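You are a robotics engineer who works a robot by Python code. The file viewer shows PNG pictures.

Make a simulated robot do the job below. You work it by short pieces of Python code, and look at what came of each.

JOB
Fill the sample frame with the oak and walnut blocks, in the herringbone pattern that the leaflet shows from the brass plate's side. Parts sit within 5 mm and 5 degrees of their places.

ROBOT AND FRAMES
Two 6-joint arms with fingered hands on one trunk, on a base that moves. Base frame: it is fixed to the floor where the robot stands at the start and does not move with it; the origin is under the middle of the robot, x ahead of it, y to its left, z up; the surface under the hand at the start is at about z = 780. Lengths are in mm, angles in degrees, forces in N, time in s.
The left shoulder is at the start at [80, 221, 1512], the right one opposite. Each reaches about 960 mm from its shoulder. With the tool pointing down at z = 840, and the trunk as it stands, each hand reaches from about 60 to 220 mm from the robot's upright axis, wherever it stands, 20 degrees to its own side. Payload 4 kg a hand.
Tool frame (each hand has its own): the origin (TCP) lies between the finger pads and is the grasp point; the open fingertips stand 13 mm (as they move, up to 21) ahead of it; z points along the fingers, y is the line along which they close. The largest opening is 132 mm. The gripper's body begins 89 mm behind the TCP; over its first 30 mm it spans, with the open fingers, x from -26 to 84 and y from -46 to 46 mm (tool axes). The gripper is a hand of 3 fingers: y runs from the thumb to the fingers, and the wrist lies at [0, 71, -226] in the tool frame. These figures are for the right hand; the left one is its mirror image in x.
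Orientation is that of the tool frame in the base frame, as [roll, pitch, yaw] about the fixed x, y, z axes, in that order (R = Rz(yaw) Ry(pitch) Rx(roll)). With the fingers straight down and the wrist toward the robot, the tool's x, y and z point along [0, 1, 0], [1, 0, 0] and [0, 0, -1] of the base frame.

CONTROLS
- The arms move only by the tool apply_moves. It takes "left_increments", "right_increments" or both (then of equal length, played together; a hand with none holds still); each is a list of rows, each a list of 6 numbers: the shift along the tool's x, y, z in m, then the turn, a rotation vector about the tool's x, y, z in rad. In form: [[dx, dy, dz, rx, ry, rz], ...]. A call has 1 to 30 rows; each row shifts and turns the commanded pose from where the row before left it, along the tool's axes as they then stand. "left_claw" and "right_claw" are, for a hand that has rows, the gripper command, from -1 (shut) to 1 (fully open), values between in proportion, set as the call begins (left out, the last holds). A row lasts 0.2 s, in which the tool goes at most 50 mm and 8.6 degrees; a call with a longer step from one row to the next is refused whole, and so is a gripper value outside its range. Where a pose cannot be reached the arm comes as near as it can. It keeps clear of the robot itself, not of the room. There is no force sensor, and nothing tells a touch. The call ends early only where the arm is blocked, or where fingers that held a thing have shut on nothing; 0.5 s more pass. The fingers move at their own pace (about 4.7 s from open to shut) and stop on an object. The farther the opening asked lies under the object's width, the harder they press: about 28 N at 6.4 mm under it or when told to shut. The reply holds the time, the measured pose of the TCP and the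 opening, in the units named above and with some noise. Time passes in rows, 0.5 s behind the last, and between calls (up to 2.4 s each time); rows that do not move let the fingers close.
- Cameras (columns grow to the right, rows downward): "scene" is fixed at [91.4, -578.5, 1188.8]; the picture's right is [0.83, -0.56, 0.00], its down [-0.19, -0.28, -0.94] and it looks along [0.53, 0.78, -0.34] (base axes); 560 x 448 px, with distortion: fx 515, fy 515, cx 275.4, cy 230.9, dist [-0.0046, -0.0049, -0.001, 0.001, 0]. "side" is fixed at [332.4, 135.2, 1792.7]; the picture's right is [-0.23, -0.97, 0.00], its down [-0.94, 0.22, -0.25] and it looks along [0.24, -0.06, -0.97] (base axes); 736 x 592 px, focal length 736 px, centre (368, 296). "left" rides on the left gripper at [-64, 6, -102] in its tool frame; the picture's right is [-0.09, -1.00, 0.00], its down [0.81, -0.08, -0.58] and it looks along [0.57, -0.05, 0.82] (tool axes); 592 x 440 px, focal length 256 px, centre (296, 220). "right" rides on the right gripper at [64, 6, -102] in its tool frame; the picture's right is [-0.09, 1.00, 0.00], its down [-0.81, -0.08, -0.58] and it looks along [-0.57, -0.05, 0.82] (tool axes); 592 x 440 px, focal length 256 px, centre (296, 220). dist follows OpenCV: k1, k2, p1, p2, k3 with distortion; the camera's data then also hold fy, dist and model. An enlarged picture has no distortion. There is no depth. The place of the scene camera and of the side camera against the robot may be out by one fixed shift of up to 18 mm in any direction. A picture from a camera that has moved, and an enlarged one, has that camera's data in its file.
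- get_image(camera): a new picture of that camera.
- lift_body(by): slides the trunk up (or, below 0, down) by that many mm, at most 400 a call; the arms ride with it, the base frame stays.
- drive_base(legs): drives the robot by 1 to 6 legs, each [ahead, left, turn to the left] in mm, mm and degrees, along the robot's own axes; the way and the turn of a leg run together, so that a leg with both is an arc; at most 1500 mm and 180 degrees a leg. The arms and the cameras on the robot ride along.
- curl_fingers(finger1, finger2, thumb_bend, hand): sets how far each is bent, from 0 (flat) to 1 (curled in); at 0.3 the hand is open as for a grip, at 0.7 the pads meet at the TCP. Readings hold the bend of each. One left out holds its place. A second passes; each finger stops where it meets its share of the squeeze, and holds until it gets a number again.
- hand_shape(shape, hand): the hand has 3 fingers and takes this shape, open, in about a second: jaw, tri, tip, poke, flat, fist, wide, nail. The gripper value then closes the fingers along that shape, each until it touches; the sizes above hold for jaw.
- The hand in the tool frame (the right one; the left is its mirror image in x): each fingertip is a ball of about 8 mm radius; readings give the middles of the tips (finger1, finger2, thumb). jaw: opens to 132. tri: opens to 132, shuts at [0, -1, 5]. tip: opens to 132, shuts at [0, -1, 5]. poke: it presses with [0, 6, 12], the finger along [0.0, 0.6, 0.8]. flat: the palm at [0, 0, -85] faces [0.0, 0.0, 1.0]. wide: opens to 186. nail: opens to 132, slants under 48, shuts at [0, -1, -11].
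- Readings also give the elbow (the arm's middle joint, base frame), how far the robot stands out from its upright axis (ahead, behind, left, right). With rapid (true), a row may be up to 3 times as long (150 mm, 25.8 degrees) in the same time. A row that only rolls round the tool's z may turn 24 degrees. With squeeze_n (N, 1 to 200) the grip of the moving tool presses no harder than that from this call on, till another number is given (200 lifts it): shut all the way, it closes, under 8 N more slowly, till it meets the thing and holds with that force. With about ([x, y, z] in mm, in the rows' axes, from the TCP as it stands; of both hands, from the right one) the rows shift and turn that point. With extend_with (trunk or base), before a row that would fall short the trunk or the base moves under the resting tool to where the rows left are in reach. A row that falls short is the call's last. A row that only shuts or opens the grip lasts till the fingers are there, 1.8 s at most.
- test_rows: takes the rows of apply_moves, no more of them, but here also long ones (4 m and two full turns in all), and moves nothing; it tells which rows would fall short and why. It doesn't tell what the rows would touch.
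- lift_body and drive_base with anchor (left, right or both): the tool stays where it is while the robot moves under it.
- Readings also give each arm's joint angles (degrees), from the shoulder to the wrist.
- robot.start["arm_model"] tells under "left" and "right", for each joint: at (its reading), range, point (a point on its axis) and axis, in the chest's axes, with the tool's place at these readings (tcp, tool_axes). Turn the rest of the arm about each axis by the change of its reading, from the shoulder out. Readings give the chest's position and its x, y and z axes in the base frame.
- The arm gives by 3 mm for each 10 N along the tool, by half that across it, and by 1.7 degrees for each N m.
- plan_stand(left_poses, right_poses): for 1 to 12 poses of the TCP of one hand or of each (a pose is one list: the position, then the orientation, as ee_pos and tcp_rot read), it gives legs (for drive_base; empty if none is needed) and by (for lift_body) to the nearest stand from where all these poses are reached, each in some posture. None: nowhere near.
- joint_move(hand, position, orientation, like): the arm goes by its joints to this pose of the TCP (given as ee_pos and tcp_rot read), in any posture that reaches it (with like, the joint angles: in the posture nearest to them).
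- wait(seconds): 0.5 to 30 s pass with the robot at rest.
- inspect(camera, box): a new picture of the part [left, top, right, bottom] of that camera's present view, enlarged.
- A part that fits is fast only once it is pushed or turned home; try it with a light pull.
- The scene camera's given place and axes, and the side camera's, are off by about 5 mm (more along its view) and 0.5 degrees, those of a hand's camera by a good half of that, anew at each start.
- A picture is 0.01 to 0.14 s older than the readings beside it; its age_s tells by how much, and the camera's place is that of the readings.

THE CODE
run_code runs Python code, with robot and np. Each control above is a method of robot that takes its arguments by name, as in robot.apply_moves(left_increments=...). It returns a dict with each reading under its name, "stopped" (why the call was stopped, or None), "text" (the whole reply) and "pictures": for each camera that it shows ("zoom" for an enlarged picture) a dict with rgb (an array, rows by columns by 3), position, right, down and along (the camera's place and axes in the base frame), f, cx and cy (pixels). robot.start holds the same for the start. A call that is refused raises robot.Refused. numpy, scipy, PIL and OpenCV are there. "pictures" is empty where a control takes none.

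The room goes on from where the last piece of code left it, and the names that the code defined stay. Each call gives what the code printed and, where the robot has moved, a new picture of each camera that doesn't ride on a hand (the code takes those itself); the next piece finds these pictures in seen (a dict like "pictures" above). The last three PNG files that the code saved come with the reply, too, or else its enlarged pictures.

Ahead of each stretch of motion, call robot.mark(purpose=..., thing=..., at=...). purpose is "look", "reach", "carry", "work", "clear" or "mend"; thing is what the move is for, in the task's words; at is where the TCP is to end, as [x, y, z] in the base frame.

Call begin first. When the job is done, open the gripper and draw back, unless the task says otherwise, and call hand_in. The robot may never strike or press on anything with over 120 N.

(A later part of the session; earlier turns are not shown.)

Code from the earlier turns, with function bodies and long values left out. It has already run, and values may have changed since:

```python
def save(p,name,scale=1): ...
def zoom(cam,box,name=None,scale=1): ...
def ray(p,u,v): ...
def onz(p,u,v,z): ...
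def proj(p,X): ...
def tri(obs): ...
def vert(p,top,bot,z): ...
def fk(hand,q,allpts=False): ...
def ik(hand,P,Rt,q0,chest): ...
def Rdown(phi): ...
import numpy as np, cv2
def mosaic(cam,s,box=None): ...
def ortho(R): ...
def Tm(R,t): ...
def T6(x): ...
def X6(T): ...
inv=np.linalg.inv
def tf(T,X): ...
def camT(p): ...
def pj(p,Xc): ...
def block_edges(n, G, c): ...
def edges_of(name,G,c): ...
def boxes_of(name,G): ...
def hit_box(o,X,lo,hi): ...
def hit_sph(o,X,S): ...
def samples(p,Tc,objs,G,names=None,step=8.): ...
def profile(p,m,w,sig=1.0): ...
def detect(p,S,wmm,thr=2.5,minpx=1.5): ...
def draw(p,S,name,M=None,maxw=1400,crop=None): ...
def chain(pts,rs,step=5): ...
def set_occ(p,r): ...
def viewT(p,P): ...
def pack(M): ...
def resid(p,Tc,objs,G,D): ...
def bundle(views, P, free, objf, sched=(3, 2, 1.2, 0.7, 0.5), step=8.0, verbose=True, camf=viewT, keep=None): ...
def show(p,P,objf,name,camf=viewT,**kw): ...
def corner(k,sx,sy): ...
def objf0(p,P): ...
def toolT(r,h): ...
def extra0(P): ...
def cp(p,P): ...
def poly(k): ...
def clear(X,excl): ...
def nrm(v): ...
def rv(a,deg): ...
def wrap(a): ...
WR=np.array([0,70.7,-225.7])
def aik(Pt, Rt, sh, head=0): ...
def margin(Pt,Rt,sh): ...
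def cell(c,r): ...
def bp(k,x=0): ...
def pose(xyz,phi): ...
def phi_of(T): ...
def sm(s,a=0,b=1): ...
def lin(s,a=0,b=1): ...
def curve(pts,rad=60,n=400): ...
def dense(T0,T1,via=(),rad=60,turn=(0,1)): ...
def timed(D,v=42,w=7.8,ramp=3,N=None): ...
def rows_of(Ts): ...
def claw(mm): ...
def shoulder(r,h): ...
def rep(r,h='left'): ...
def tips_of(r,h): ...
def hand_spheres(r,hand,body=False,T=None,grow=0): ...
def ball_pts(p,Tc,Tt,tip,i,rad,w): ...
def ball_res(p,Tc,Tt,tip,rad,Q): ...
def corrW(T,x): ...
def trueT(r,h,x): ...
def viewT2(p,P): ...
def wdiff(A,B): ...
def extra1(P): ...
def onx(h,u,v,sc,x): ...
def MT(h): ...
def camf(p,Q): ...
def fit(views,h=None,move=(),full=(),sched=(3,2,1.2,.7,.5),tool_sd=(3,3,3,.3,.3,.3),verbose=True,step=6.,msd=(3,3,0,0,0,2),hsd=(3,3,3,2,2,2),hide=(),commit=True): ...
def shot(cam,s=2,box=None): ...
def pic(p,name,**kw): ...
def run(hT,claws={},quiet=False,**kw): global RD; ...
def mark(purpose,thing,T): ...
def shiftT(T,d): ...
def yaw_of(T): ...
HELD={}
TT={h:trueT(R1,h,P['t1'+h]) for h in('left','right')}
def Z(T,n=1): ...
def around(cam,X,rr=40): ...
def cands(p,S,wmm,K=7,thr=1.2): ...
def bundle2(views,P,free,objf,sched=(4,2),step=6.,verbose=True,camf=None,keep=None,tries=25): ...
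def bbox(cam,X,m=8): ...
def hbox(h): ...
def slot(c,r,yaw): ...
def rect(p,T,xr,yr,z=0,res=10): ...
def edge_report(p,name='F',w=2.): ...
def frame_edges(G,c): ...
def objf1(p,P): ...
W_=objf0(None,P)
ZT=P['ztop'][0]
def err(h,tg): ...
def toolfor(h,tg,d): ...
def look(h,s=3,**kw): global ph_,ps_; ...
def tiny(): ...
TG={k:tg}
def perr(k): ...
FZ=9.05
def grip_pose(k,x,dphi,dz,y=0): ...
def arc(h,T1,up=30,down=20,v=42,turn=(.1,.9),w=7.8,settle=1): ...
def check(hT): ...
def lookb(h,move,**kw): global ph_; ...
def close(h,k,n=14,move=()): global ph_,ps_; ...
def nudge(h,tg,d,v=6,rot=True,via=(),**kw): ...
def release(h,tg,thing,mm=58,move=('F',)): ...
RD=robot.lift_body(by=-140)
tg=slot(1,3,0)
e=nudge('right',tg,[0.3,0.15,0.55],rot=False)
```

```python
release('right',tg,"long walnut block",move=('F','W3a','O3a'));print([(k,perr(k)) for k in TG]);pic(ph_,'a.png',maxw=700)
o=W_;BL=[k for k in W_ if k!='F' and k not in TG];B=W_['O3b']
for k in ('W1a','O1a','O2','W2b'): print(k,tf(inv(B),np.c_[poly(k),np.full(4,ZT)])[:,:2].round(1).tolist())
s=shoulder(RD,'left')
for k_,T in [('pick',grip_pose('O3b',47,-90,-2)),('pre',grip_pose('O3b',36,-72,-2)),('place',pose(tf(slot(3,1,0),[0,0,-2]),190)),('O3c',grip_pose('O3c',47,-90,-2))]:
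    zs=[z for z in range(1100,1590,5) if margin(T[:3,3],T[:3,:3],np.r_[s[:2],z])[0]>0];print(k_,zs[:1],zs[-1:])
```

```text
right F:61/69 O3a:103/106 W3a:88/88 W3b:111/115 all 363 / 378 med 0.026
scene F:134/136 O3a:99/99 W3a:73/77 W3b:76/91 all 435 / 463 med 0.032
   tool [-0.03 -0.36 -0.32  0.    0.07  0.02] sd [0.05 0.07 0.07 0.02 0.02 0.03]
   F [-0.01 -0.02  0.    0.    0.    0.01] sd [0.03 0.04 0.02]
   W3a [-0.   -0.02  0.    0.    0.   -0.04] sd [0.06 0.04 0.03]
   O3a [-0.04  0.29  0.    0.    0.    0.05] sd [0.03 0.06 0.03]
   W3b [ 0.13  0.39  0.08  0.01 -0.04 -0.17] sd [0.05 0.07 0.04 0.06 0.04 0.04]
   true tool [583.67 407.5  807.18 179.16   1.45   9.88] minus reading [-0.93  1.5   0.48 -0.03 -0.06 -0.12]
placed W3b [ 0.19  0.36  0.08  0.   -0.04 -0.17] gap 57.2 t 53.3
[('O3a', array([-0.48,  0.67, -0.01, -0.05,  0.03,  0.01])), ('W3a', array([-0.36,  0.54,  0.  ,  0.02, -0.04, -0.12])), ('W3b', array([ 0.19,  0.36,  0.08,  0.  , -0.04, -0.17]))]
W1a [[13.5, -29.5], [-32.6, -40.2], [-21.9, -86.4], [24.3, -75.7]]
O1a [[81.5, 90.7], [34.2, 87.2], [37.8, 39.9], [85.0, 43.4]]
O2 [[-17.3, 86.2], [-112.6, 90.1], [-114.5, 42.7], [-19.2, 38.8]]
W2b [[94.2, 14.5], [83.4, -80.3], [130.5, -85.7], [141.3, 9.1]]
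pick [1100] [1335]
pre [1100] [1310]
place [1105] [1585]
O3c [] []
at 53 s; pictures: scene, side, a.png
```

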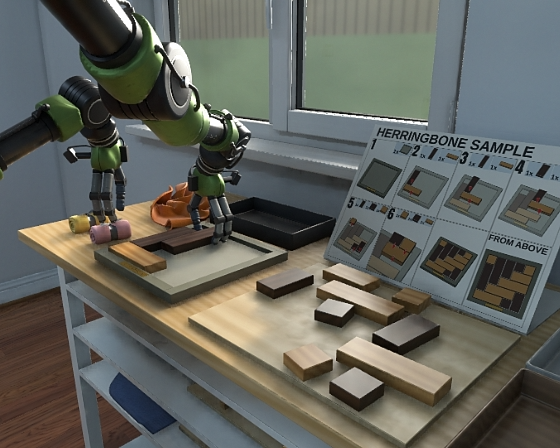

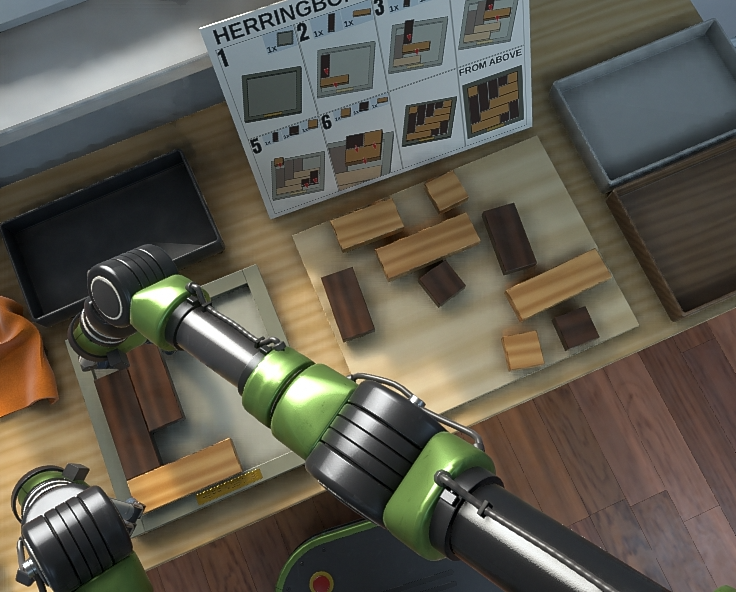

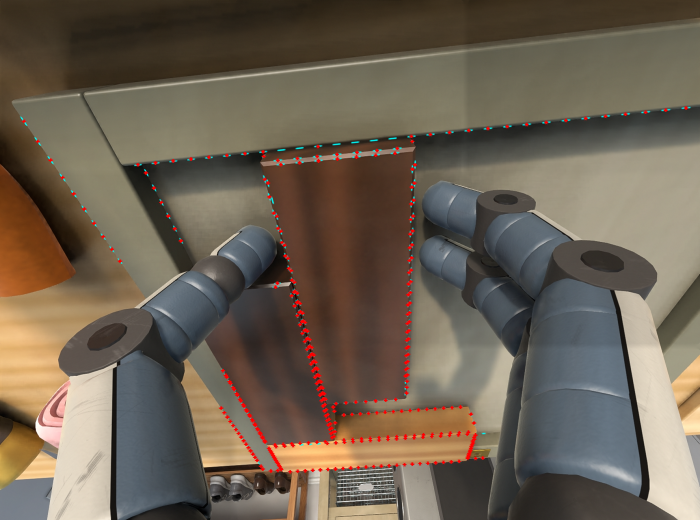

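```python
Cx=np.array(RD['chest axes']).T
pp,rr=fk('right',[44,54,0,66,38,-90,110]);TRp=Tm(ortho(Cx@rr),Cx@pp+RD['chest position']);print(X6(TRp),TRp[:3,2],tf(TRp,WR))
TsR=timed(dense(TT['right'],TRp,[TT['right'][:3,3]+[0,0,60]],35,(.04,1.)),v=46);print(len(TsR))
for T in TsR[::3]: print(T[:3,3].round(0),aik(T[:3,3],T[:3,:3],shoulder(RD,'right')))
print(check({'right':TsR}))
def clearance(T,gap,dz,excl=(),objs_=None):
    # least side clearance of each digit to each block, with the slant
    out=[]
    for i,(x,y,r,sl) in enumerate([(-12,gap/2+8,8.3,.48),(12,gap/2+8,8.3,.48),(0,-gap/2-9,9.1,-.38)]):
        best=[]
        for k,Tk in W_.items():
            if k=='F' or k in excl: continue
            a=(47.4+48*(int(k[1])-1))/2;d=[]
            for yy in (y,y+sl*(4-dz)+np.sign(sl)*.9):
                q=np.abs(tf(inv(Tk)@T,[x,yy,0])[:2])-[a,23.7];d.append(np.linalg.norm(np.maximum(q,0))+min(q.max(),0)-r)
            best.append((round(float(min(d)),1),k))
        out.append(sorted(best)[:2])
    return out
for x,dp in [(31,-80),(32,-79),(32,-77)]: print(x,dp,clearance(grip_pose('O3b',x,dp,0,-1.5),60,0))
```

```text
[ 726.99 -498.23 1113.66 -175.37  -16.81  -56.61] [ 0.23 -0.2  -0.95] [ 618.03 -494.09 1323.54]
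26
[584. 407. 807.] (array([  41.78,   51.28,    0.  ,   21.59,  -40.09,  -58.07, -105.12]), np.float64(718.4368403351062))
[588. 382. 873.] (array([  39.99,   40.53,    0.  ,   53.27,  -34.35,  -74.81, -118.37]), np.float64(674.9662494774209))
[608. 254. 909.] (array([  29.4 ,   28.05,    0.  ,   80.71,  -32.92,  -87.89, -122.75]), np.float64(595.7780415027555))
[628. 125. 944.] (array([  16.81,   22.02,    0.  ,   96.39,  -32.76,  -95.59, -123.84]), np.float64(534.964075293384))
[649.  -4. 979.] (array([   2.83,   20.83,    0.  ,  104.4 ,  -33.39, -100.17, -123.27]), np.float64(500.00018863284225))
[ 669. -133. 1014.] (array([ -11.1 ,   24.1 ,    0.  ,  105.28,  -34.55, -101.89, -121.86]), np.float64(495.9670550654345))
[ 690. -262. 1049.] (array([ -23.46,   31.21,    0.  ,   99.12,  -35.72, -100.59, -119.73]), np.float64(523.3071566882596))
[ 710. -391. 1084.] (array([ -33.53,   41.74,    0.  ,   85.41,  -36.79,  -96.25, -115.99]), np.float64(578.6605558025782))
[ 726. -491. 1112.] (array([ -39.85,   53.03,    0.  ,   67.55,  -37.93,  -90.5 , -110.55]), np.float64(638.3257889048716))
True
31 -80 [[(0.9, 'W1a'), (9.0, 'O3b')], [(4.8, 'O3b'), (24.8, 'W1a')], [(4.1, 'O3b'), (4.7, 'O1a')]]
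32 -79 [[(2.5, 'W1a'), (9.1, 'O3b')], [(4.5, 'O3b'), (26.5, 'W1a')], [(4.0, 'O3b'), (4.5, 'O1a')]]
32 -77 [[(4.0, 'W1a'), (9.2, 'O3b')], [(3.8, 'O3b'), (26.8, 'W2b')], [(3.7, 'O3b'), (5.8, 'O1a')]]
at 53 s; pictures: scene, side
```

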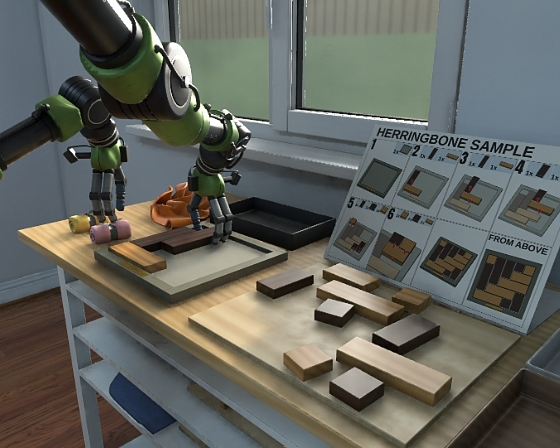

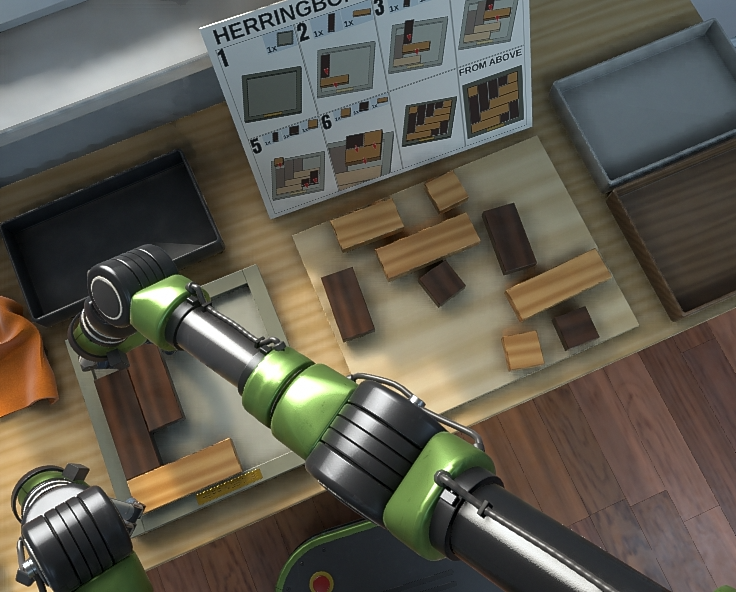

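```python
Tg=grip_pose('O3b',33,-78,0.3,-1.2)
TsL=timed(dense(TT['left'],shiftT(Tg,[0,0,88])));N=len(TsR)+1
TsL=[TsL[0]]*(N-len(TsL))+TsL;TsR2=TsR+[TsR[-1]]
assert check({'left':TsL,'right':TsR2});mark("reach","long oak block",Tg)
run({'left':TsL,'right':TsR2},{'left':61})
RD=robot.lift_body(by=-65);rep(RD,'both')
for h in TT: TT[h]=toolT(RD,h)
lookb('left',['O3b'],sched=(5,));print(wdiff(TT['left'],Tg),clearance(TT['left'],RD['left_finger_gap'],0));pic(ph_,'a.png',maxw=700)
```

```text
t 60.0 stopped None base [36.9, 136.3, 3.7] chest z 1372.2
left [647.6, -45.3, 893.6] [179.9, -0.1, -67.3] gap 60.6 tips [[-11.9, 37.2, 5.6], [11.9, 38.1, 4.9], [-0.3, -39.7, 3.9]] q [-45.8, 46.5, 0.0, 46.4, -36.7, -76.2, -111.5]
["left joints allow a turn about the tool's z of: [50.0, -20.0]", "right joints allow a turn about the tool's z of: [60.0, -70.0]"]
t 60.0 stopped None base [36.9, 136.3, 3.7] chest z 1372.2
right [733.2, -499.6, 1111.1] [-175.5, -16.4, -56.3] gap 57.4 tips [[11.8, 37.0, 5.3], [-11.8, 36.2, 4.4], [0.0, -37.6, 3.9]] q [43.8, 54.3, 0.0, 66.1, 38.1, -90.4, 110.1]
["left joints allow a turn about the tool's z of: [50.0, -20.0]", "right joints allow a turn about the tool's z of: [60.0, -70.0]"]
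t 61.4 stopped None base [36.9, 136.3, 3.7] chest z 1306.4
left [646.2, -47.2, 829.0] [179.9, -0.1, -67.3] gap 60.6 tips [[-11.9, 37.2, 5.6], [11.9, 38.1, 4.9], [-0.3, -39.7, 3.9]] q [-45.9, 46.6, 0.0, 46.5, -36.6, -76.3, -111.5]
right [733.6, -500.8, 1047.0] [-175.5, -16.4, -56.3] gap 57.4 tips [[11.8, 37.0, 5.3], [-11.8, 36.2, 4.4], [0.0, -37.6, 3.9]] q [43.9, 54.5, 0.0, 65.9, 38.2, -90.5, 110.1]
left O3b:71/88 all 231 / 267 med 0.038
   tool [ 1.36  0.93  0.1  -0.13  0.09  0.03] sd [0.04 0.04 0.04 0.03 0.05 0.02]
   O3b [ 0.08 -0.2   0.    0.    0.    0.02] sd [0.04 0.07 0.05]
   true tool [647.56 -46.27 829.1  179.77  -0.19 -67.27] minus reading [ 1.36  0.93  0.1  -0.13  0.09  0.03]
[-0.75  0.49 20.52 -0.26  0.14  0.24] [[(3.7, 'W1a'), (9.9, 'O3b')], [(4.8, 'O3b'), (26.7, 'W2b')], [(3.7, 'O3b'), (5.0, 'O1a')]]
at 61 s; pictures: scene, side, a.png
```

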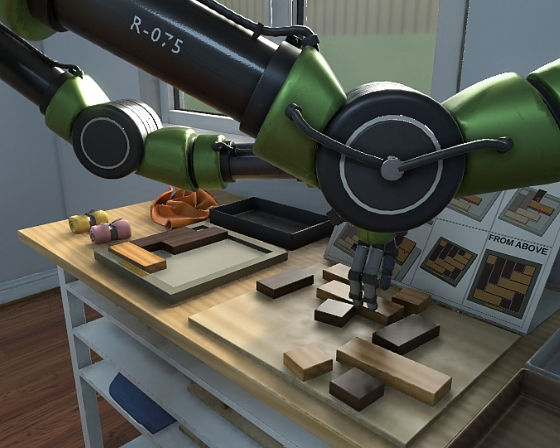

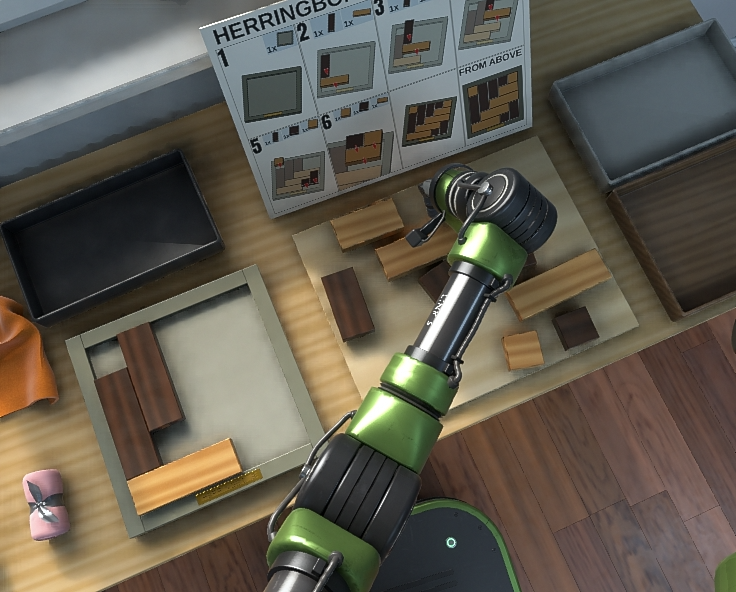

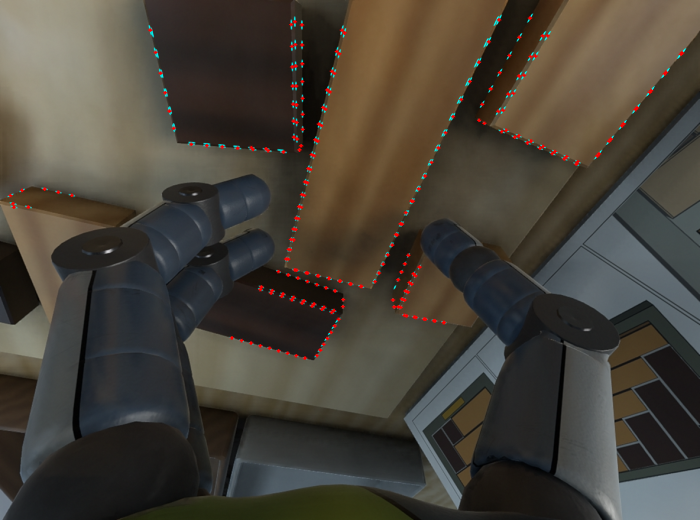

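```python
T1=grip_pose('O3b',33,-78,1.0,-1.2);Ts=timed(dense(TT['left'],T1),v=9,ramp=1.5)
assert check({'left':Ts});run({'left':Ts},quiet=True)
lookb('left',[]);print(wdiff(TT['left'],T1),clearance(TT['left'],RD['left_finger_gap'],0),RD['left_joint angles'])
def close(h,k,n=14,move=()):
    global ph_,ps_
    run({h:Z(TT[h])},{h:0},squeeze_n=n)
    A=inv(W_.pop(k))@TT[h];yw=90*round(yaw_of(A)/90);t=A[:3,3].copy();t[1 if yw%180==0 else 0]=0
    HELD[h]=(k,inv(T6([*t,180,0,yw])))
    ph_=shot(h,3,[100,0,490,440]);ps_=shot('scene',4,bbox('scene',hbox(h)))
    fit([ph_,ps_],h,move=move,sched=(4,));print('in hand',X6(HELD[h][1]))
if abs(TT['left'][2,3]-ZT-.4)<1.1:
    close('left','O3b',20,move=['W1a','O1a']);pic(ph_,'a.png',maxw=700)
else: tiny()
```

```text
left  all 213 / 245 med 0.027
   tool [ 0.79 -0.63  0.69  0.24 -0.06 -0.27] sd [0.02 0.04 0.04 0.03 0.05 0.02]
   true tool [ 649.19  -47.57  809.98 -179.85    0.2   -67.76] minus reading [ 0.69  1.13  0.58 -0.11  0.01  0.04]
[ 0.79 -0.63  0.69  0.24 -0.06 -0.27] [[(5.2, 'W1a'), (8.5, 'O3b')], [(3.6, 'O3b'), (25.6, 'W2b')], [(2.8, 'O1a'), (5.1, 'O3b')]] [-46.0, 47.8, 0.0, 40.9, -37.7, -72.8, -109.2]
at 63 s; pictures: scene, side, a.png
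```

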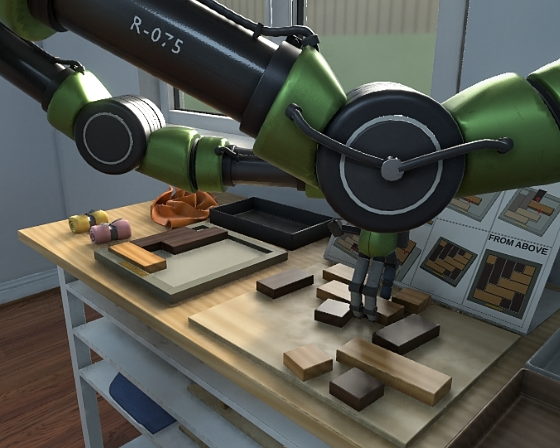

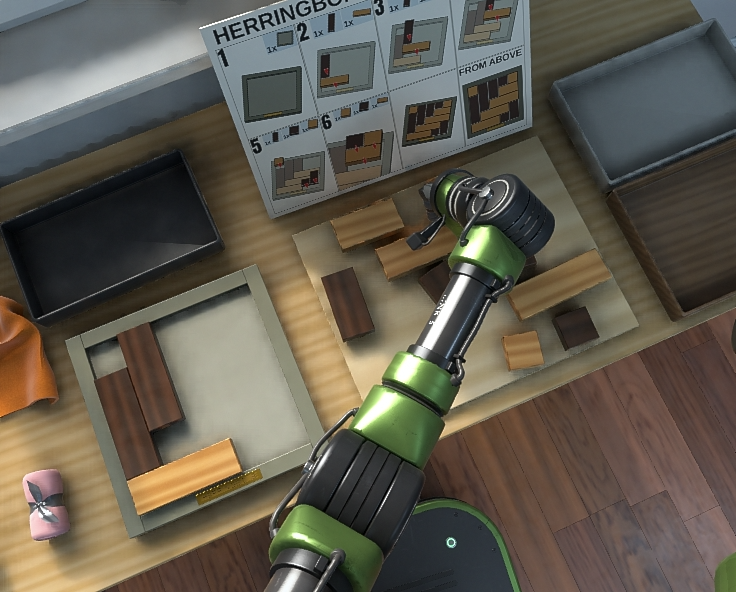

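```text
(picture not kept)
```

```python
def close(h,k,n=14,move=(),dz=0):
    global ph_,ps_
    T1=shiftT(TT[h],[0,0,dz])
    run({h:[TT[h],T1,T1] if dz else Z(TT[h])},{h:0},squeeze_n=n)
    A=inv(W_.pop(k))@TT[h];yw=90*round(yaw_of(A)/90);t=A[:3,3].copy();t[1 if yw%180==0 else 0]=0
    HELD[h]=(k,inv(T6([*t,180,0,yw])))
    ph_=shot(h,3,[100,0,490,440]);ps_=shot('scene',4,bbox('scene',hbox(h)))
    fit([ph_,ps_],h,move=move,sched=(4,));print('in hand',X6(HELD[h][1]),[(sum(m['o']==k for m in p['M']),sum(m['o']==k for m in p['S'])) for p in(ph_,ps_)])
close('left','O3b',20,move=['W1a','O1a'],dz=-1.1);pic(ph_,'a.png',maxw=800)
```

```text
t 63.5 stopped None base [36.9, 136.3, 3.7] chest z 1306.5
left [647.3, -48.2, 809.5] [-179.7, 0.3, -67.8] gap 47.5 tips [[-11.2, 29.2, 4.9], [11.6, 32.5, 4.4], [1.1, -33.7, 4.1]] q [-46.0, 47.6, 0.0, 41.2, -37.7, -72.8, -109.3]
["left joints allow a turn about the tool's z of: [50.0, -10.0]"]
left O1a:19/19 W1a:28/31 all 111 / 174 med 0.031
scene O1a:28/30 W1a:45/61 all 139 / 205 med 0.057
   tool [-1.01  0.28  0.03  0.01  0.02 -0.03] sd [0.05 0.05 0.07 0.05 0.08 0.03]
   W1a [-0.04 -0.06  0.    0.    0.    0.07] sd [0.06 0.05 0.13]
   O1a [-0.07  0.03  0.    0.    0.    0.14] sd [0.06 0.06 0.23]
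   held [ 1.66 -2.34 -0.39  0.11  0.56 -1.03] sd [0.1  0.09 0.11 0.23 0.08 0.13]
   true tool [ 648.18  -47.3   808.9  -179.86    0.22  -67.8 ] minus reading [ 0.88  0.9  -0.6  -0.14  0.12  0.  ]
in hand [ -32.1     2.34    0.99 -179.89   -0.56    1.03] [(9, 57), (24, 69)]
at 63 s; pictures: scene, side, a.png
```

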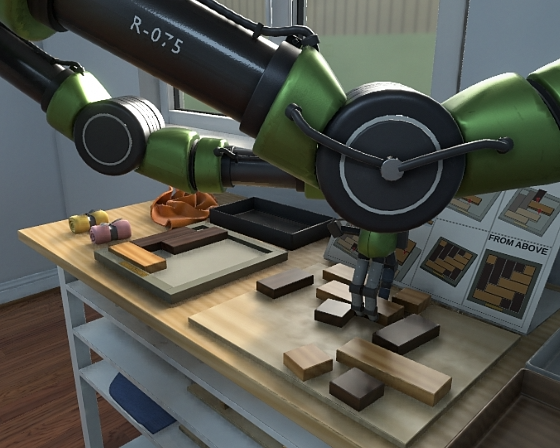

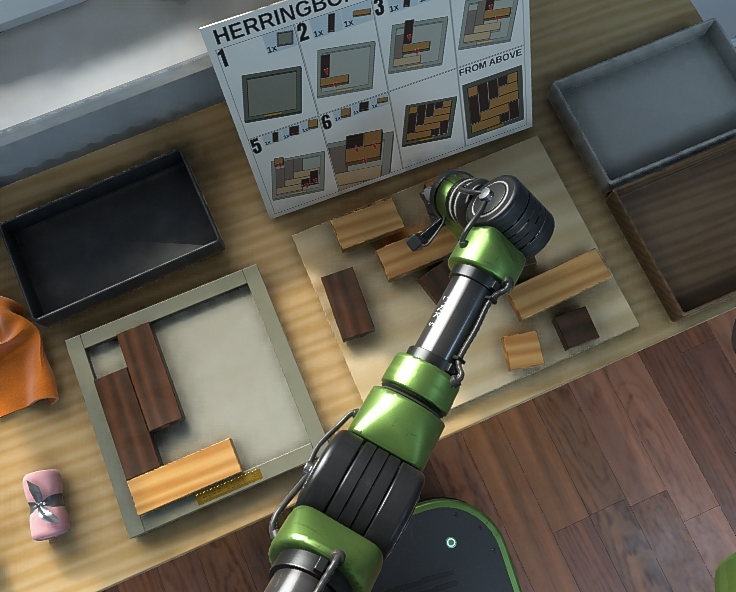

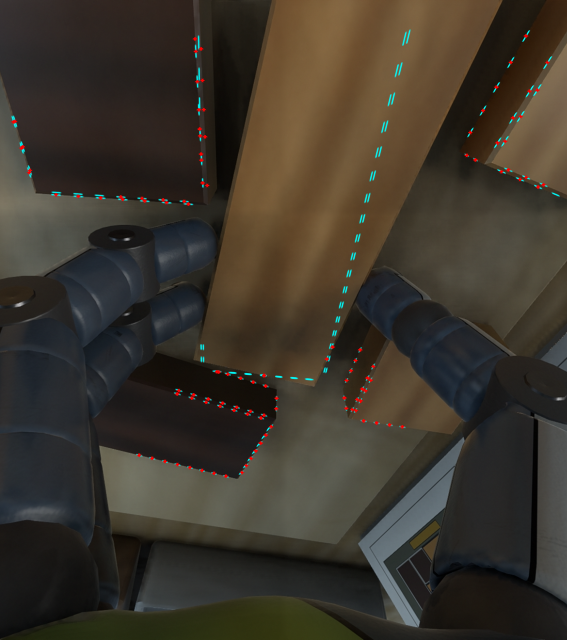

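```python
run({'left':Z(TT['left'])},{'left':0},squeeze_n=20)
def refit_held(h,yaws,move=()):
    global ph_,ps_
    k,H0=HELD[h];ph_=shot(h,3,[100,0,490,440]);ps_=shot('scene',4,bbox('scene',hbox(h),14));best=None
    for yw in yaws:
        HELD[h]=(k,T6([0,0,0,0,0,yw])@H0);Q=fit([ph_,ps_],h,sched=(4,),verbose=False,commit=False);n=sum(m['o']==k for p in(ph_,ps_) for m in p['M'])/sum(m['o']==k for p in(ph_,ps_) for m in p['S'])
        if best is None or n>best[0]: best=(n,HELD[h][1]@T6(Q['held']))
    HELD[h]=(k,best[1]);fit([ph_,ps_],h,move=move);print('in hand',X6(HELD[h][1]),best[0])
HELD['left']=('O3b',T6([-33.7,0,0.5,180,0,0]))
refit_held('left',[0,3,6,9],['W1a','O1a']);pic(ph_,'a.png',maxw=800)
```

```text
t 64.2 stopped None base [36.9, 136.3, 3.7] chest z 1306.4
left [647.2, -48.1, 809.0] [-179.8, 0.3, -67.8] gap 44.9 tips [[-11.6, 26.7, 4.8], [11.6, 31.2, 4.7], [-0.6, -30.9, 3.1]] q [-46.0, 47.5, 0.0, 41.2, -37.7, -72.8, -109.2]
["left joints allow a turn about the tool's z of: [50.0, -10.0]"]
left O1a:18/18 W1a:38/41 all 175 / 191 med 0.024
scene O1a:33/35 W1a:48/61 all 233 / 253 med 0.046
   tool [-0.08  0.13 -0.48 -0.01  0.03  0.01] sd [0.05 0.05 0.06 0.04 0.08 0.03]
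   W1a [ 0.    0.04  0.    0.    0.   -0.  ] sd [0.05 0.05 0.12]
   O1a [-0.03  0.08  0.    0.    0.   -0.06] sd [0.06 0.07 0.21]
   held [ 0.01 -0.    0.01  0.03  0.01  0.  ] sd [0.06 0.03 0.07 0.12 0.05 0.05]
   true tool [ 648.1   -47.16  808.43 -179.89    0.22  -67.79] minus reading [ 0.9   0.94 -0.57 -0.11  0.06  0.01]
in hand [ -32.57   -6.86    0.02 -179.35    0.25   10.62] 0.9323308270676691
at 64 s; pictures: scene, side, a.png
```

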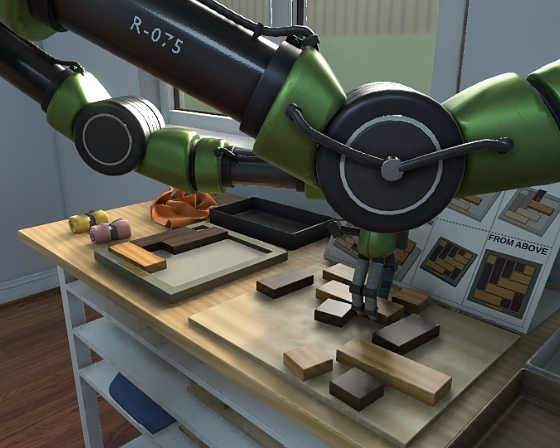

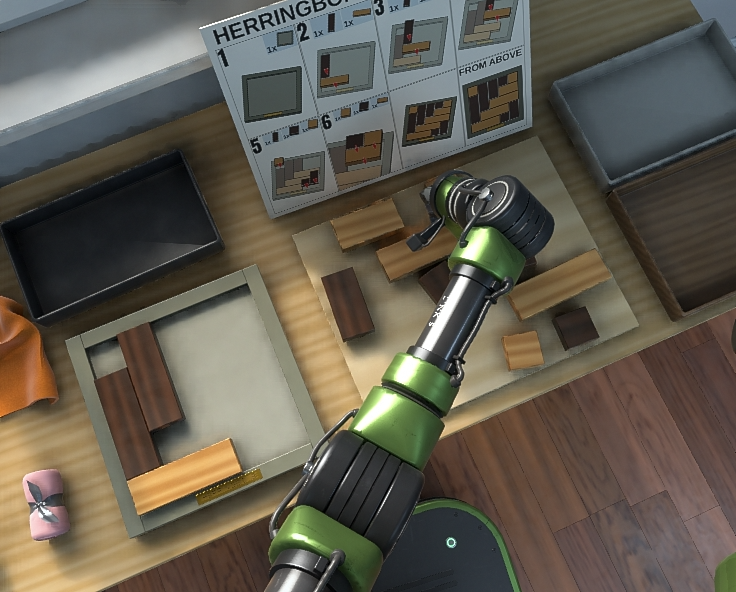

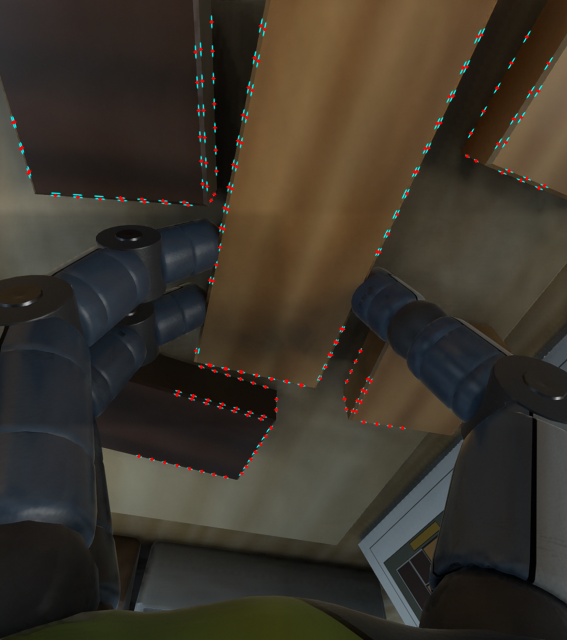

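```python
tg=slot(2,1,-90);T1=toolfor('left',tg,[0,-5,28]);Ts=arc('left',T1,55,25)
assert check({'left':Ts});mark("carry","long oak block",toolfor('left',tg,[0,0,14]))
run({'left':Ts});print(len(Ts))
look('left',sched=(5,));print('err',err('left',tg),X6(HELD['left'][1]));pic(ph_,'a.png',maxw=700)
```

```text
t 68.1 stopped None base [36.9, 136.3, 3.7] chest z 1307.3
left [469.1, 299.3, 840.9] [179.4, 0.5, -69.5] gap 44.4 tips [[-11.6, 26.1, 4.8], [11.6, 31.2, 4.7], [-0.6, -30.9, 3.1]] q [-19.5, -6.3, 0.0, 126.2, -22.5, -86.7, -149.3]
["left joints allow a turn about the tool's z of: [20.0, -50.0]"]
16
left F:63/69 all 407 / 619 med 0.050
scene F:145/148 all 409 / 443 med 0.036
   tool [ 1.21  1.66  1.53 -0.04  0.11 -0.06] sd [0.03 0.03 0.04 0.01 0.01 0.01]
   F [-0.01  0.12  0.    0.    0.    0.  ] sd [0.03 0.04 0.02]
   held [ 0.11  0.02 -0.96  0.46 -1.24  0.09] sd [0.06 0.03 0.06 0.11 0.05 0.04]
   true tool [468.73 300.52 840.52 179.3    0.37 -69.5 ] minus reading [-0.37  1.22 -0.38 -0.16  0.05  0.  ]
err [ 1.52 -3.68 28.55 -1.27 -0.34  0.05] [ -32.46   -6.87    0.98 -178.9     1.5    10.55]
at 68 s; pictures: scene, side, a.png
```

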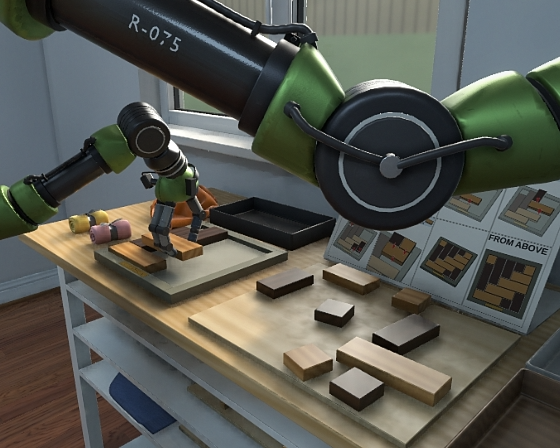

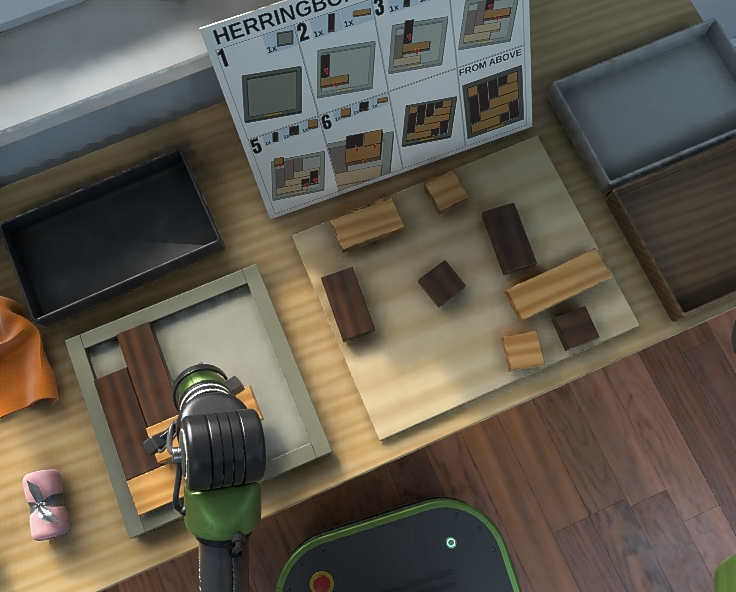

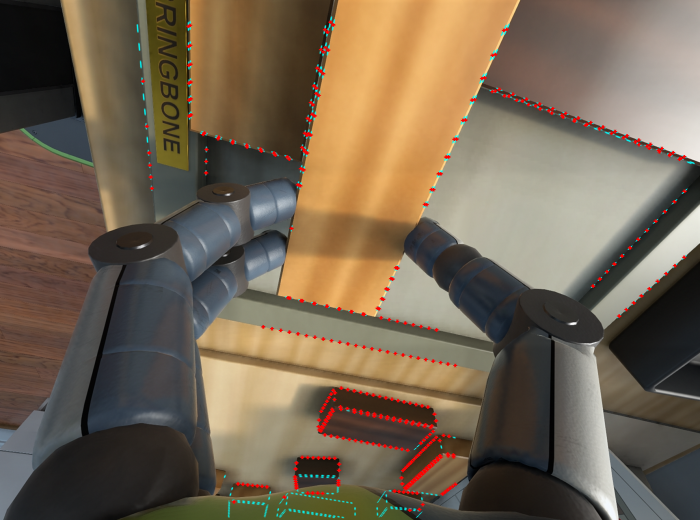

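```python
e=nudge('left',tg,[0.4,-1.6,21.2])
e=nudge('left',tg,[-0.15,-1.5,19.6]);tiny()
```

```text
t 69.4 aim [0.4, -1.6, 21.2] err [-0.84 -2.32 19.78 -0.05  0.18  0.07] move err [-1.04 -1.   -1.46 -0.15  0.07  0.04] slip [-0.09 -0.02  0.12 -0.09  0.08  0.03] F [ 0.   -0.   -0.01] q [-20.1, -6.7, 0.0, 124.9, -23.5, -86.1, -148.9]
t 70.1 aim [-0.15, -1.5, 19.6] err [-0.34 -1.71 19.01 -0.06  0.2   0.08] move err [-0.1  -0.27 -0.59 -0.08  0.15  0.08] slip [-0.03  0.    0.03 -0.05 -0.    0.  ] F [-0.01  0.    0.  ] q [-19.9, -6.7, 0.0, 124.8, -23.4, -85.9, -148.9]
at 70 s; pictures: scene, side, a.png
```

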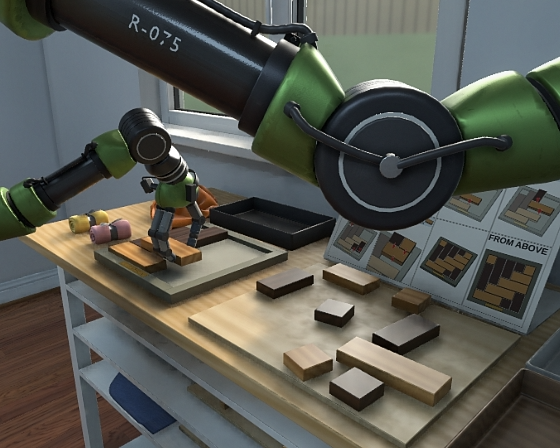

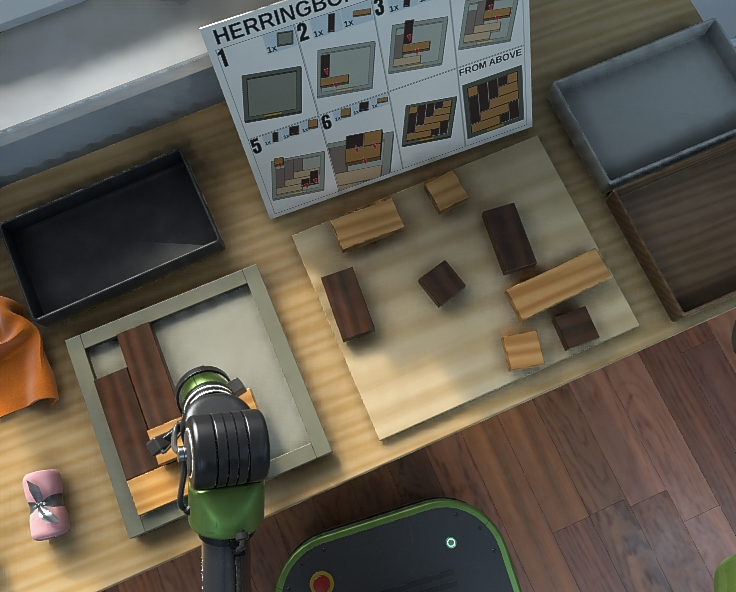

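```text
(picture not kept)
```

```python
def tipsF(h): 
    t=np.array(RD[h+'_fingertips']);t[:,2]=[5,5,4];return tf(inv(W_['F'])@TT[h],t)-[0,0,FZ]
print(tipsF('left'))
e=nudge('left',tg,[-0.2,-0.4,14.8],v=4);print(tipsF('left'))
zoom('scene',around('scene',TT['left'][:3,3],30),'a.png',1.3);
```

```text
[[-76.99 -28.42  14.8 ]
 [-77.75 -52.16  14.25]
 [-18.93 -28.77  14.6 ]]
t 70.9 aim [-0.2, -0.4, 14.8] err [-0.72 -0.16 14.64  0.12 -0.18  0.08] move err [-0.5   0.15 -0.25  0.12 -0.22  0.08] slip [ 0.   -0.    0.03 -0.06  0.04 -0.  ] F [ 0.01 -0.   -0.01] q [-19.9, -7.4, 0.0, 124.6, -23.7, -84.6, -148.5]
[[-77.34 -26.87  10.11]
 [-78.09 -50.6    9.5 ]
 [-19.28 -27.21  10.36]]
at 71 s; pictures: scene, side, a.png
```

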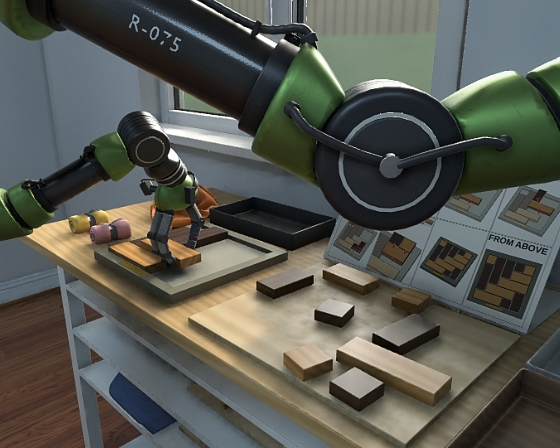

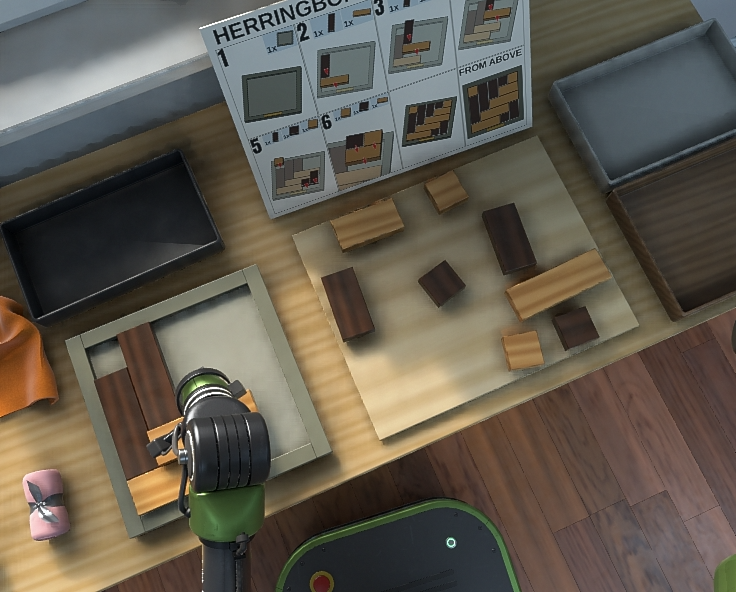

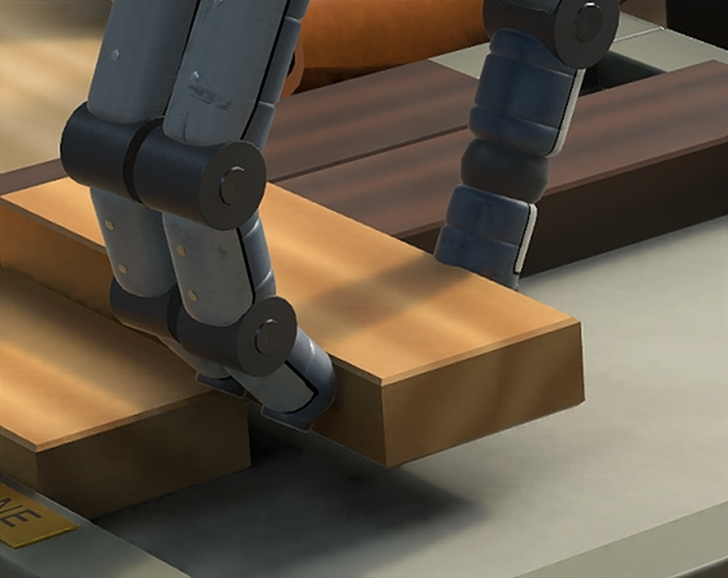

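```python
e=nudge('left',tg,[-0.6,0.5,13.5],rot=False)
release('left',tg,"long oak block",move=('F','W3a','O3a','W3b'));print([(k,perr(k)) for k in TG]);pic(ps_,'a.png',maxw=800)
```

```text
t 71.4 aim [-0.6, 0.5, 13.5] err [-0.17  0.27 13.98 -0.   -0.32  0.06] move err [ 0.46 -0.13  0.56 -0.11 -0.15 -0.02] slip [ 0.02 -0.   -0.    0.02  0.02  0.  ] F [ 0.   -0.01  0.  ] q [-19.7, -7.5, 0.0, 124.5, -23.6, -84.3, -148.6]
left F:76/77 O3a:46/47 W3b:57/57 O3b:87/89 all 405 / 489 med 0.038
scene F:148/155 O3a:78/78 W3a:30/30 W3b:46/59 O3b:51/57 all 406 / 439 med 0.031
   tool [ 0.17  0.12  0.09  0.06 -0.01  0.01] sd [0.04 0.06 0.05 0.01 0.02 0.01]
   F [-0.   -0.02  0.    0.    0.   -0.01] sd [0.03 0.04 0.02]
   W3a [-0.05  0.07  0.    0.    0.   -0.  ] sd [0.08 0.11 0.07]
   O3a [ 0.01 -0.22  0.    0.    0.   -0.05] sd [0.03 0.07 0.03]
   W3b [-0.02 -0.01  0.    0.    0.    0.04] sd [0.07 0.05 0.04]
   O3b [ 0.58 -1.72  0.05 -0.01 -0.01  1.04] sd [0.05 0.06 0.06 0.05 0.09 0.04]
   true tool [466.59 304.14 825.21 179.68   1.51 -69.49] minus reading [-0.21  1.04  1.11 -0.22  0.04  0.02]
placed O3b [ 0.28 -1.79  0.05 -0.01 -0.    1.04] gap 57.8 t 72.6
[('O3a', array([-0.5 ,  0.46, -0.01, -0.05,  0.03, -0.04])), ('W3a', array([-0.4 ,  0.61,  0.  ,  0.02, -0.04, -0.12])), ('W3b', array([ 0.17,  0.36,  0.08,  0.  , -0.04, -0.13])), ('O3b', array([ 0.28, -1.79,  0.05, -0.01, -0.  ,  1.04]))]
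at 73 s; pictures: scene, side, a.png
```

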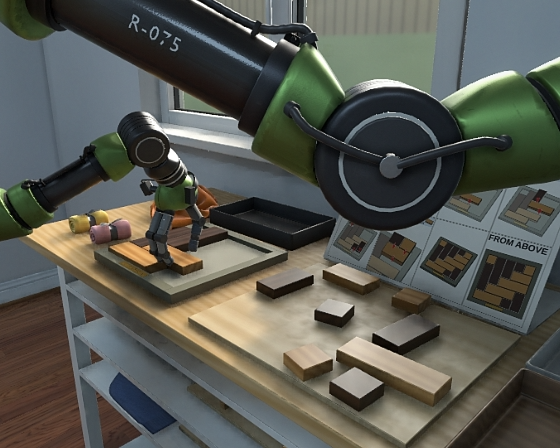

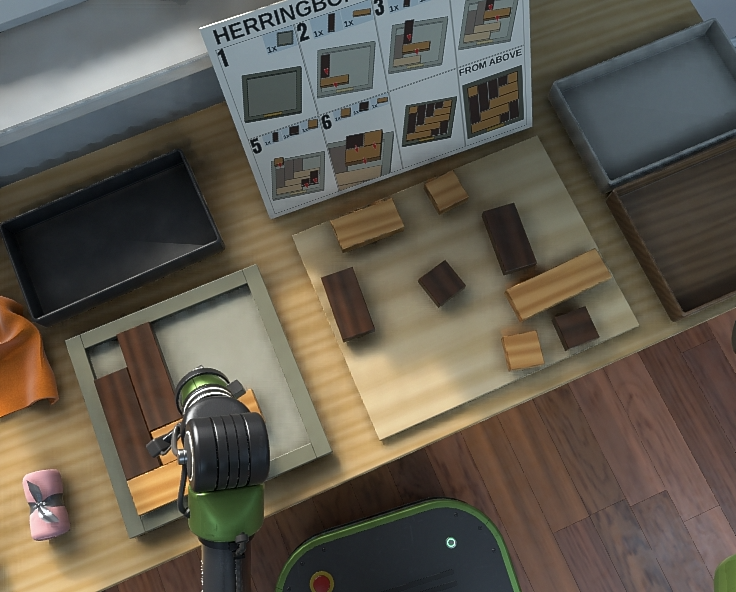

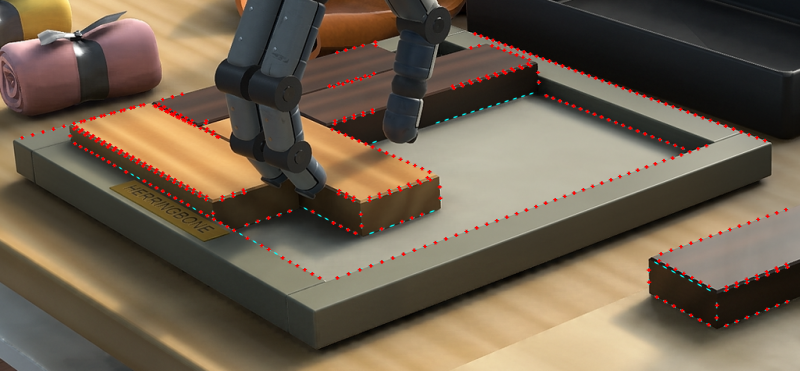

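```python
B=W_['O3b'];T1=pose(tf(B,[50,0,-1.5]),yaw_of(B)-90)
mark("mend","long oak block",T1)
a=TT['left'][:3,3];Ts=timed(dense(TT['left'],T1,[np.r_[(.25*a+.75*T1[:3,3])[:2],a[2]]],8,(0,.8)),v=9,w=4,ramp=1.5)
for T in Ts: print(tf(inv(W_['F'])@T,[[-12,37,5],[0,-38,4]]).round(1).tolist())
assert check({'left':Ts});run({'left':Ts},quiet=True)
look('left',move=['F','O3b']);print(wdiff(TT['left'],T1),perr('O3b'))
run({'left':Z(TT['left'])},{'left':0},squeeze_n=14,quiet=True);HELD['left']=('O3b',inv(TT['left'])@W_.pop('O3b'))
look('left');print('err',err('left',tg))
e=nudge('left',tg,[-0.7,0.8,0.5],v=2);tiny()
```

```text
[[-87.4, -27.9, 18.7], [-11.4, -25.9, 18.9]]
[[-86.9, -30.8, 18.6], [-10.9, -30.3, 19.0]]
[[-85.7, -35.7, 17.6], [-9.9, -39.7, 18.2]]
[[-84.7, -38.4, 12.7], [-9.2, -46.9, 13.6]]
[[-84.1, -39.8, 5.1], [-8.9, -50.4, 6.1]]
[[-84.0, -40.6, 2.6], [-8.8, -51.2, 3.6]]
left F:60/67 O3b:72/72 all 281 / 378 med 0.031
scene F:145/148 O3b:41/46 all 376 / 400 med 0.032
   tool [-0.5   0.46  0.94 -0.08  0.23 -0.05] sd [0.03 0.03 0.04 0.01 0.02 0.01]
   F [-0.01 -0.    0.    0.    0.    0.01] sd [0.04 0.04 0.02]
   O3b [-0.03  0.05  0.    0.    0.    0.01] sd [0.04 0.05 0.04]
   true tool [471.25 286.36 810.62 179.76  -0.03 -79.07] minus reading [-1.95  1.06  0.32 -0.18  0.21 -0.07]
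[-0.5   0.46  0.94 -0.08  0.23 -0.05] [ 0.25 -1.73  0.05 -0.01 -0.    1.06]
left F:56/64 all 248 / 328 med 0.029
scene F:146/150 all 370 / 395 med 0.033
   tool [ 0.34  0.34 -0.62 -0.02  0.02 -0.02] sd [0.03 0.03 0.05 0.01 0.02 0.01]
   F [0.   0.01 0.   0.   0.   0.  ] sd [0.04 0.04 0.02]
   held [ 0.33 -1.03  1.06  1.21  0.04 -0.39] sd [0.06 0.04 0.08 0.14 0.05 0.06]
   true tool [471.59 286.7  809.99 179.74  -0.05 -79.09] minus reading [-1.91  1.1   0.19 -0.18  0.13 -0.09]
err [-0.36 -1.8   0.48  0.01 -1.19  0.65]
t 76.4 aim [-0.7, 0.8, 0.5] err [-0.29 -0.76  0.06 -0.   -0.33  0.18] move err [ 0.79 -1.46 -0.49  0.13 -0.34  0.  ] slip [-0.01 -0.11 -0.01 -0.02 -0.07  0.17] F [-0.01 -0.01  0.  ] q [-19.4, -8.0, 0.0, 122.5, -16.4, -78.7, -156.0]
at 76 s; pictures: scene, side, a.png
```

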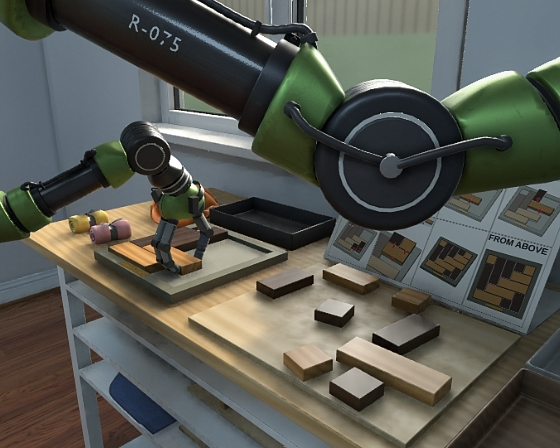

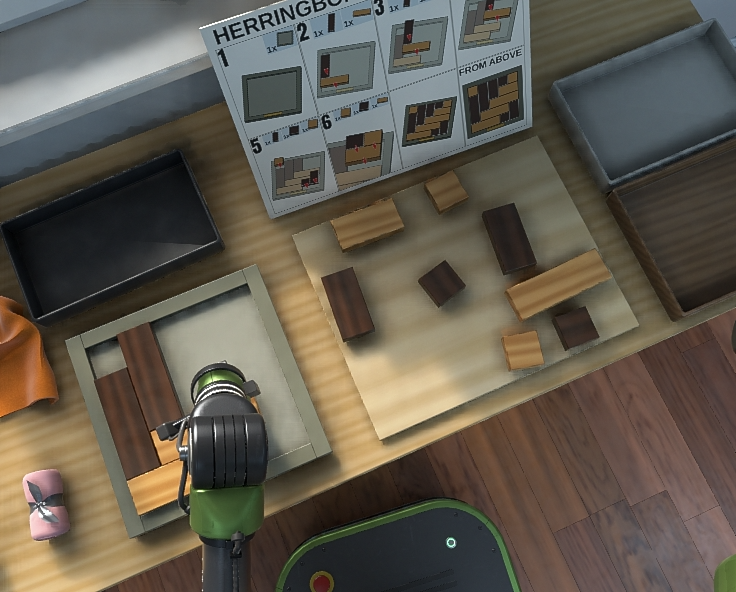

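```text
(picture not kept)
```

```python
e=nudge('left',tg,[-0.35,0.8,0.55],v=1.2,rot=False)
if e[1]>0.1:
    release('left',tg,"long oak block",mm=56,move=('F','W3a','O3a','W3b'));print([(k,perr(k)) for k in TG])
tiny()
```

```text
t 77.3 aim [-0.35, 0.8, 0.55] err [-0.97  0.83  0.37 -0.14 -0.42  0.14] move err [-0.6  -0.11  0.    0.02 -0.04 -0.04] slip [-0.04 -0.05 -0.19  0.05 -0.15  0.01] F [ 0.01  0.01 -0.  ] q [-19.2, -8.2, 0.0, 122.7, -16.3, -78.7, -156.3]
left F:56/64 O3a:36/37 W3b:28/29 O3b:72/72 all 269 / 351 med 0.025
scene F:144/150 O3a:74/75 W3a:27/27 W3b:39/49 O3b:38/43 all 376 / 404 med 0.029
   tool [ 0.06 -0.04  0.21  0.01 -0.02 -0.  ] sd [0.04 0.06 0.05 0.02 0.02 0.02]
   F [-0.   -0.01  0.    0.    0.   -0.  ] sd [0.04 0.04 0.02]
   W3a [-0.01  0.02  0.    0.    0.    0.01] sd [0.08 0.11 0.07]
   O3a [ 0.02 -0.01  0.    0.    0.    0.01] sd [0.03 0.06 0.04]
   W3b [-0.08 -0.06  0.    0.    0.   -0.02] sd [0.11 0.06 0.05]
   O3b [-1.04  0.64  0.05  0.02 -0.03  0.12] sd [0.07 0.06 0.07 0.06 0.12 0.05]
   true tool [470.16 289.02 810.22 178.96   0.03 -79.78] minus reading [-0.04  0.42 -0.58 -0.18  0.    0.02]
placed O3b [-0.92  0.81  0.05  0.02 -0.03  0.12] gap 55.4 t 78.5
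[('O3a', array([-0.49,  0.44, -0.01, -0.05,  0.03, -0.03])), ('W3a', array([-0.41,  0.63,  0.  ,  0.02, -0.04, -0.11])), ('W3b', array([ 0.09,  0.31,  0.08,  0.  , -0.04, -0.16])), ('O3b', array([-0.92,  0.81,  0.05,  0.02, -0.03,  0.12]))]
at 79 s; pictures: scene, side, a.png
```

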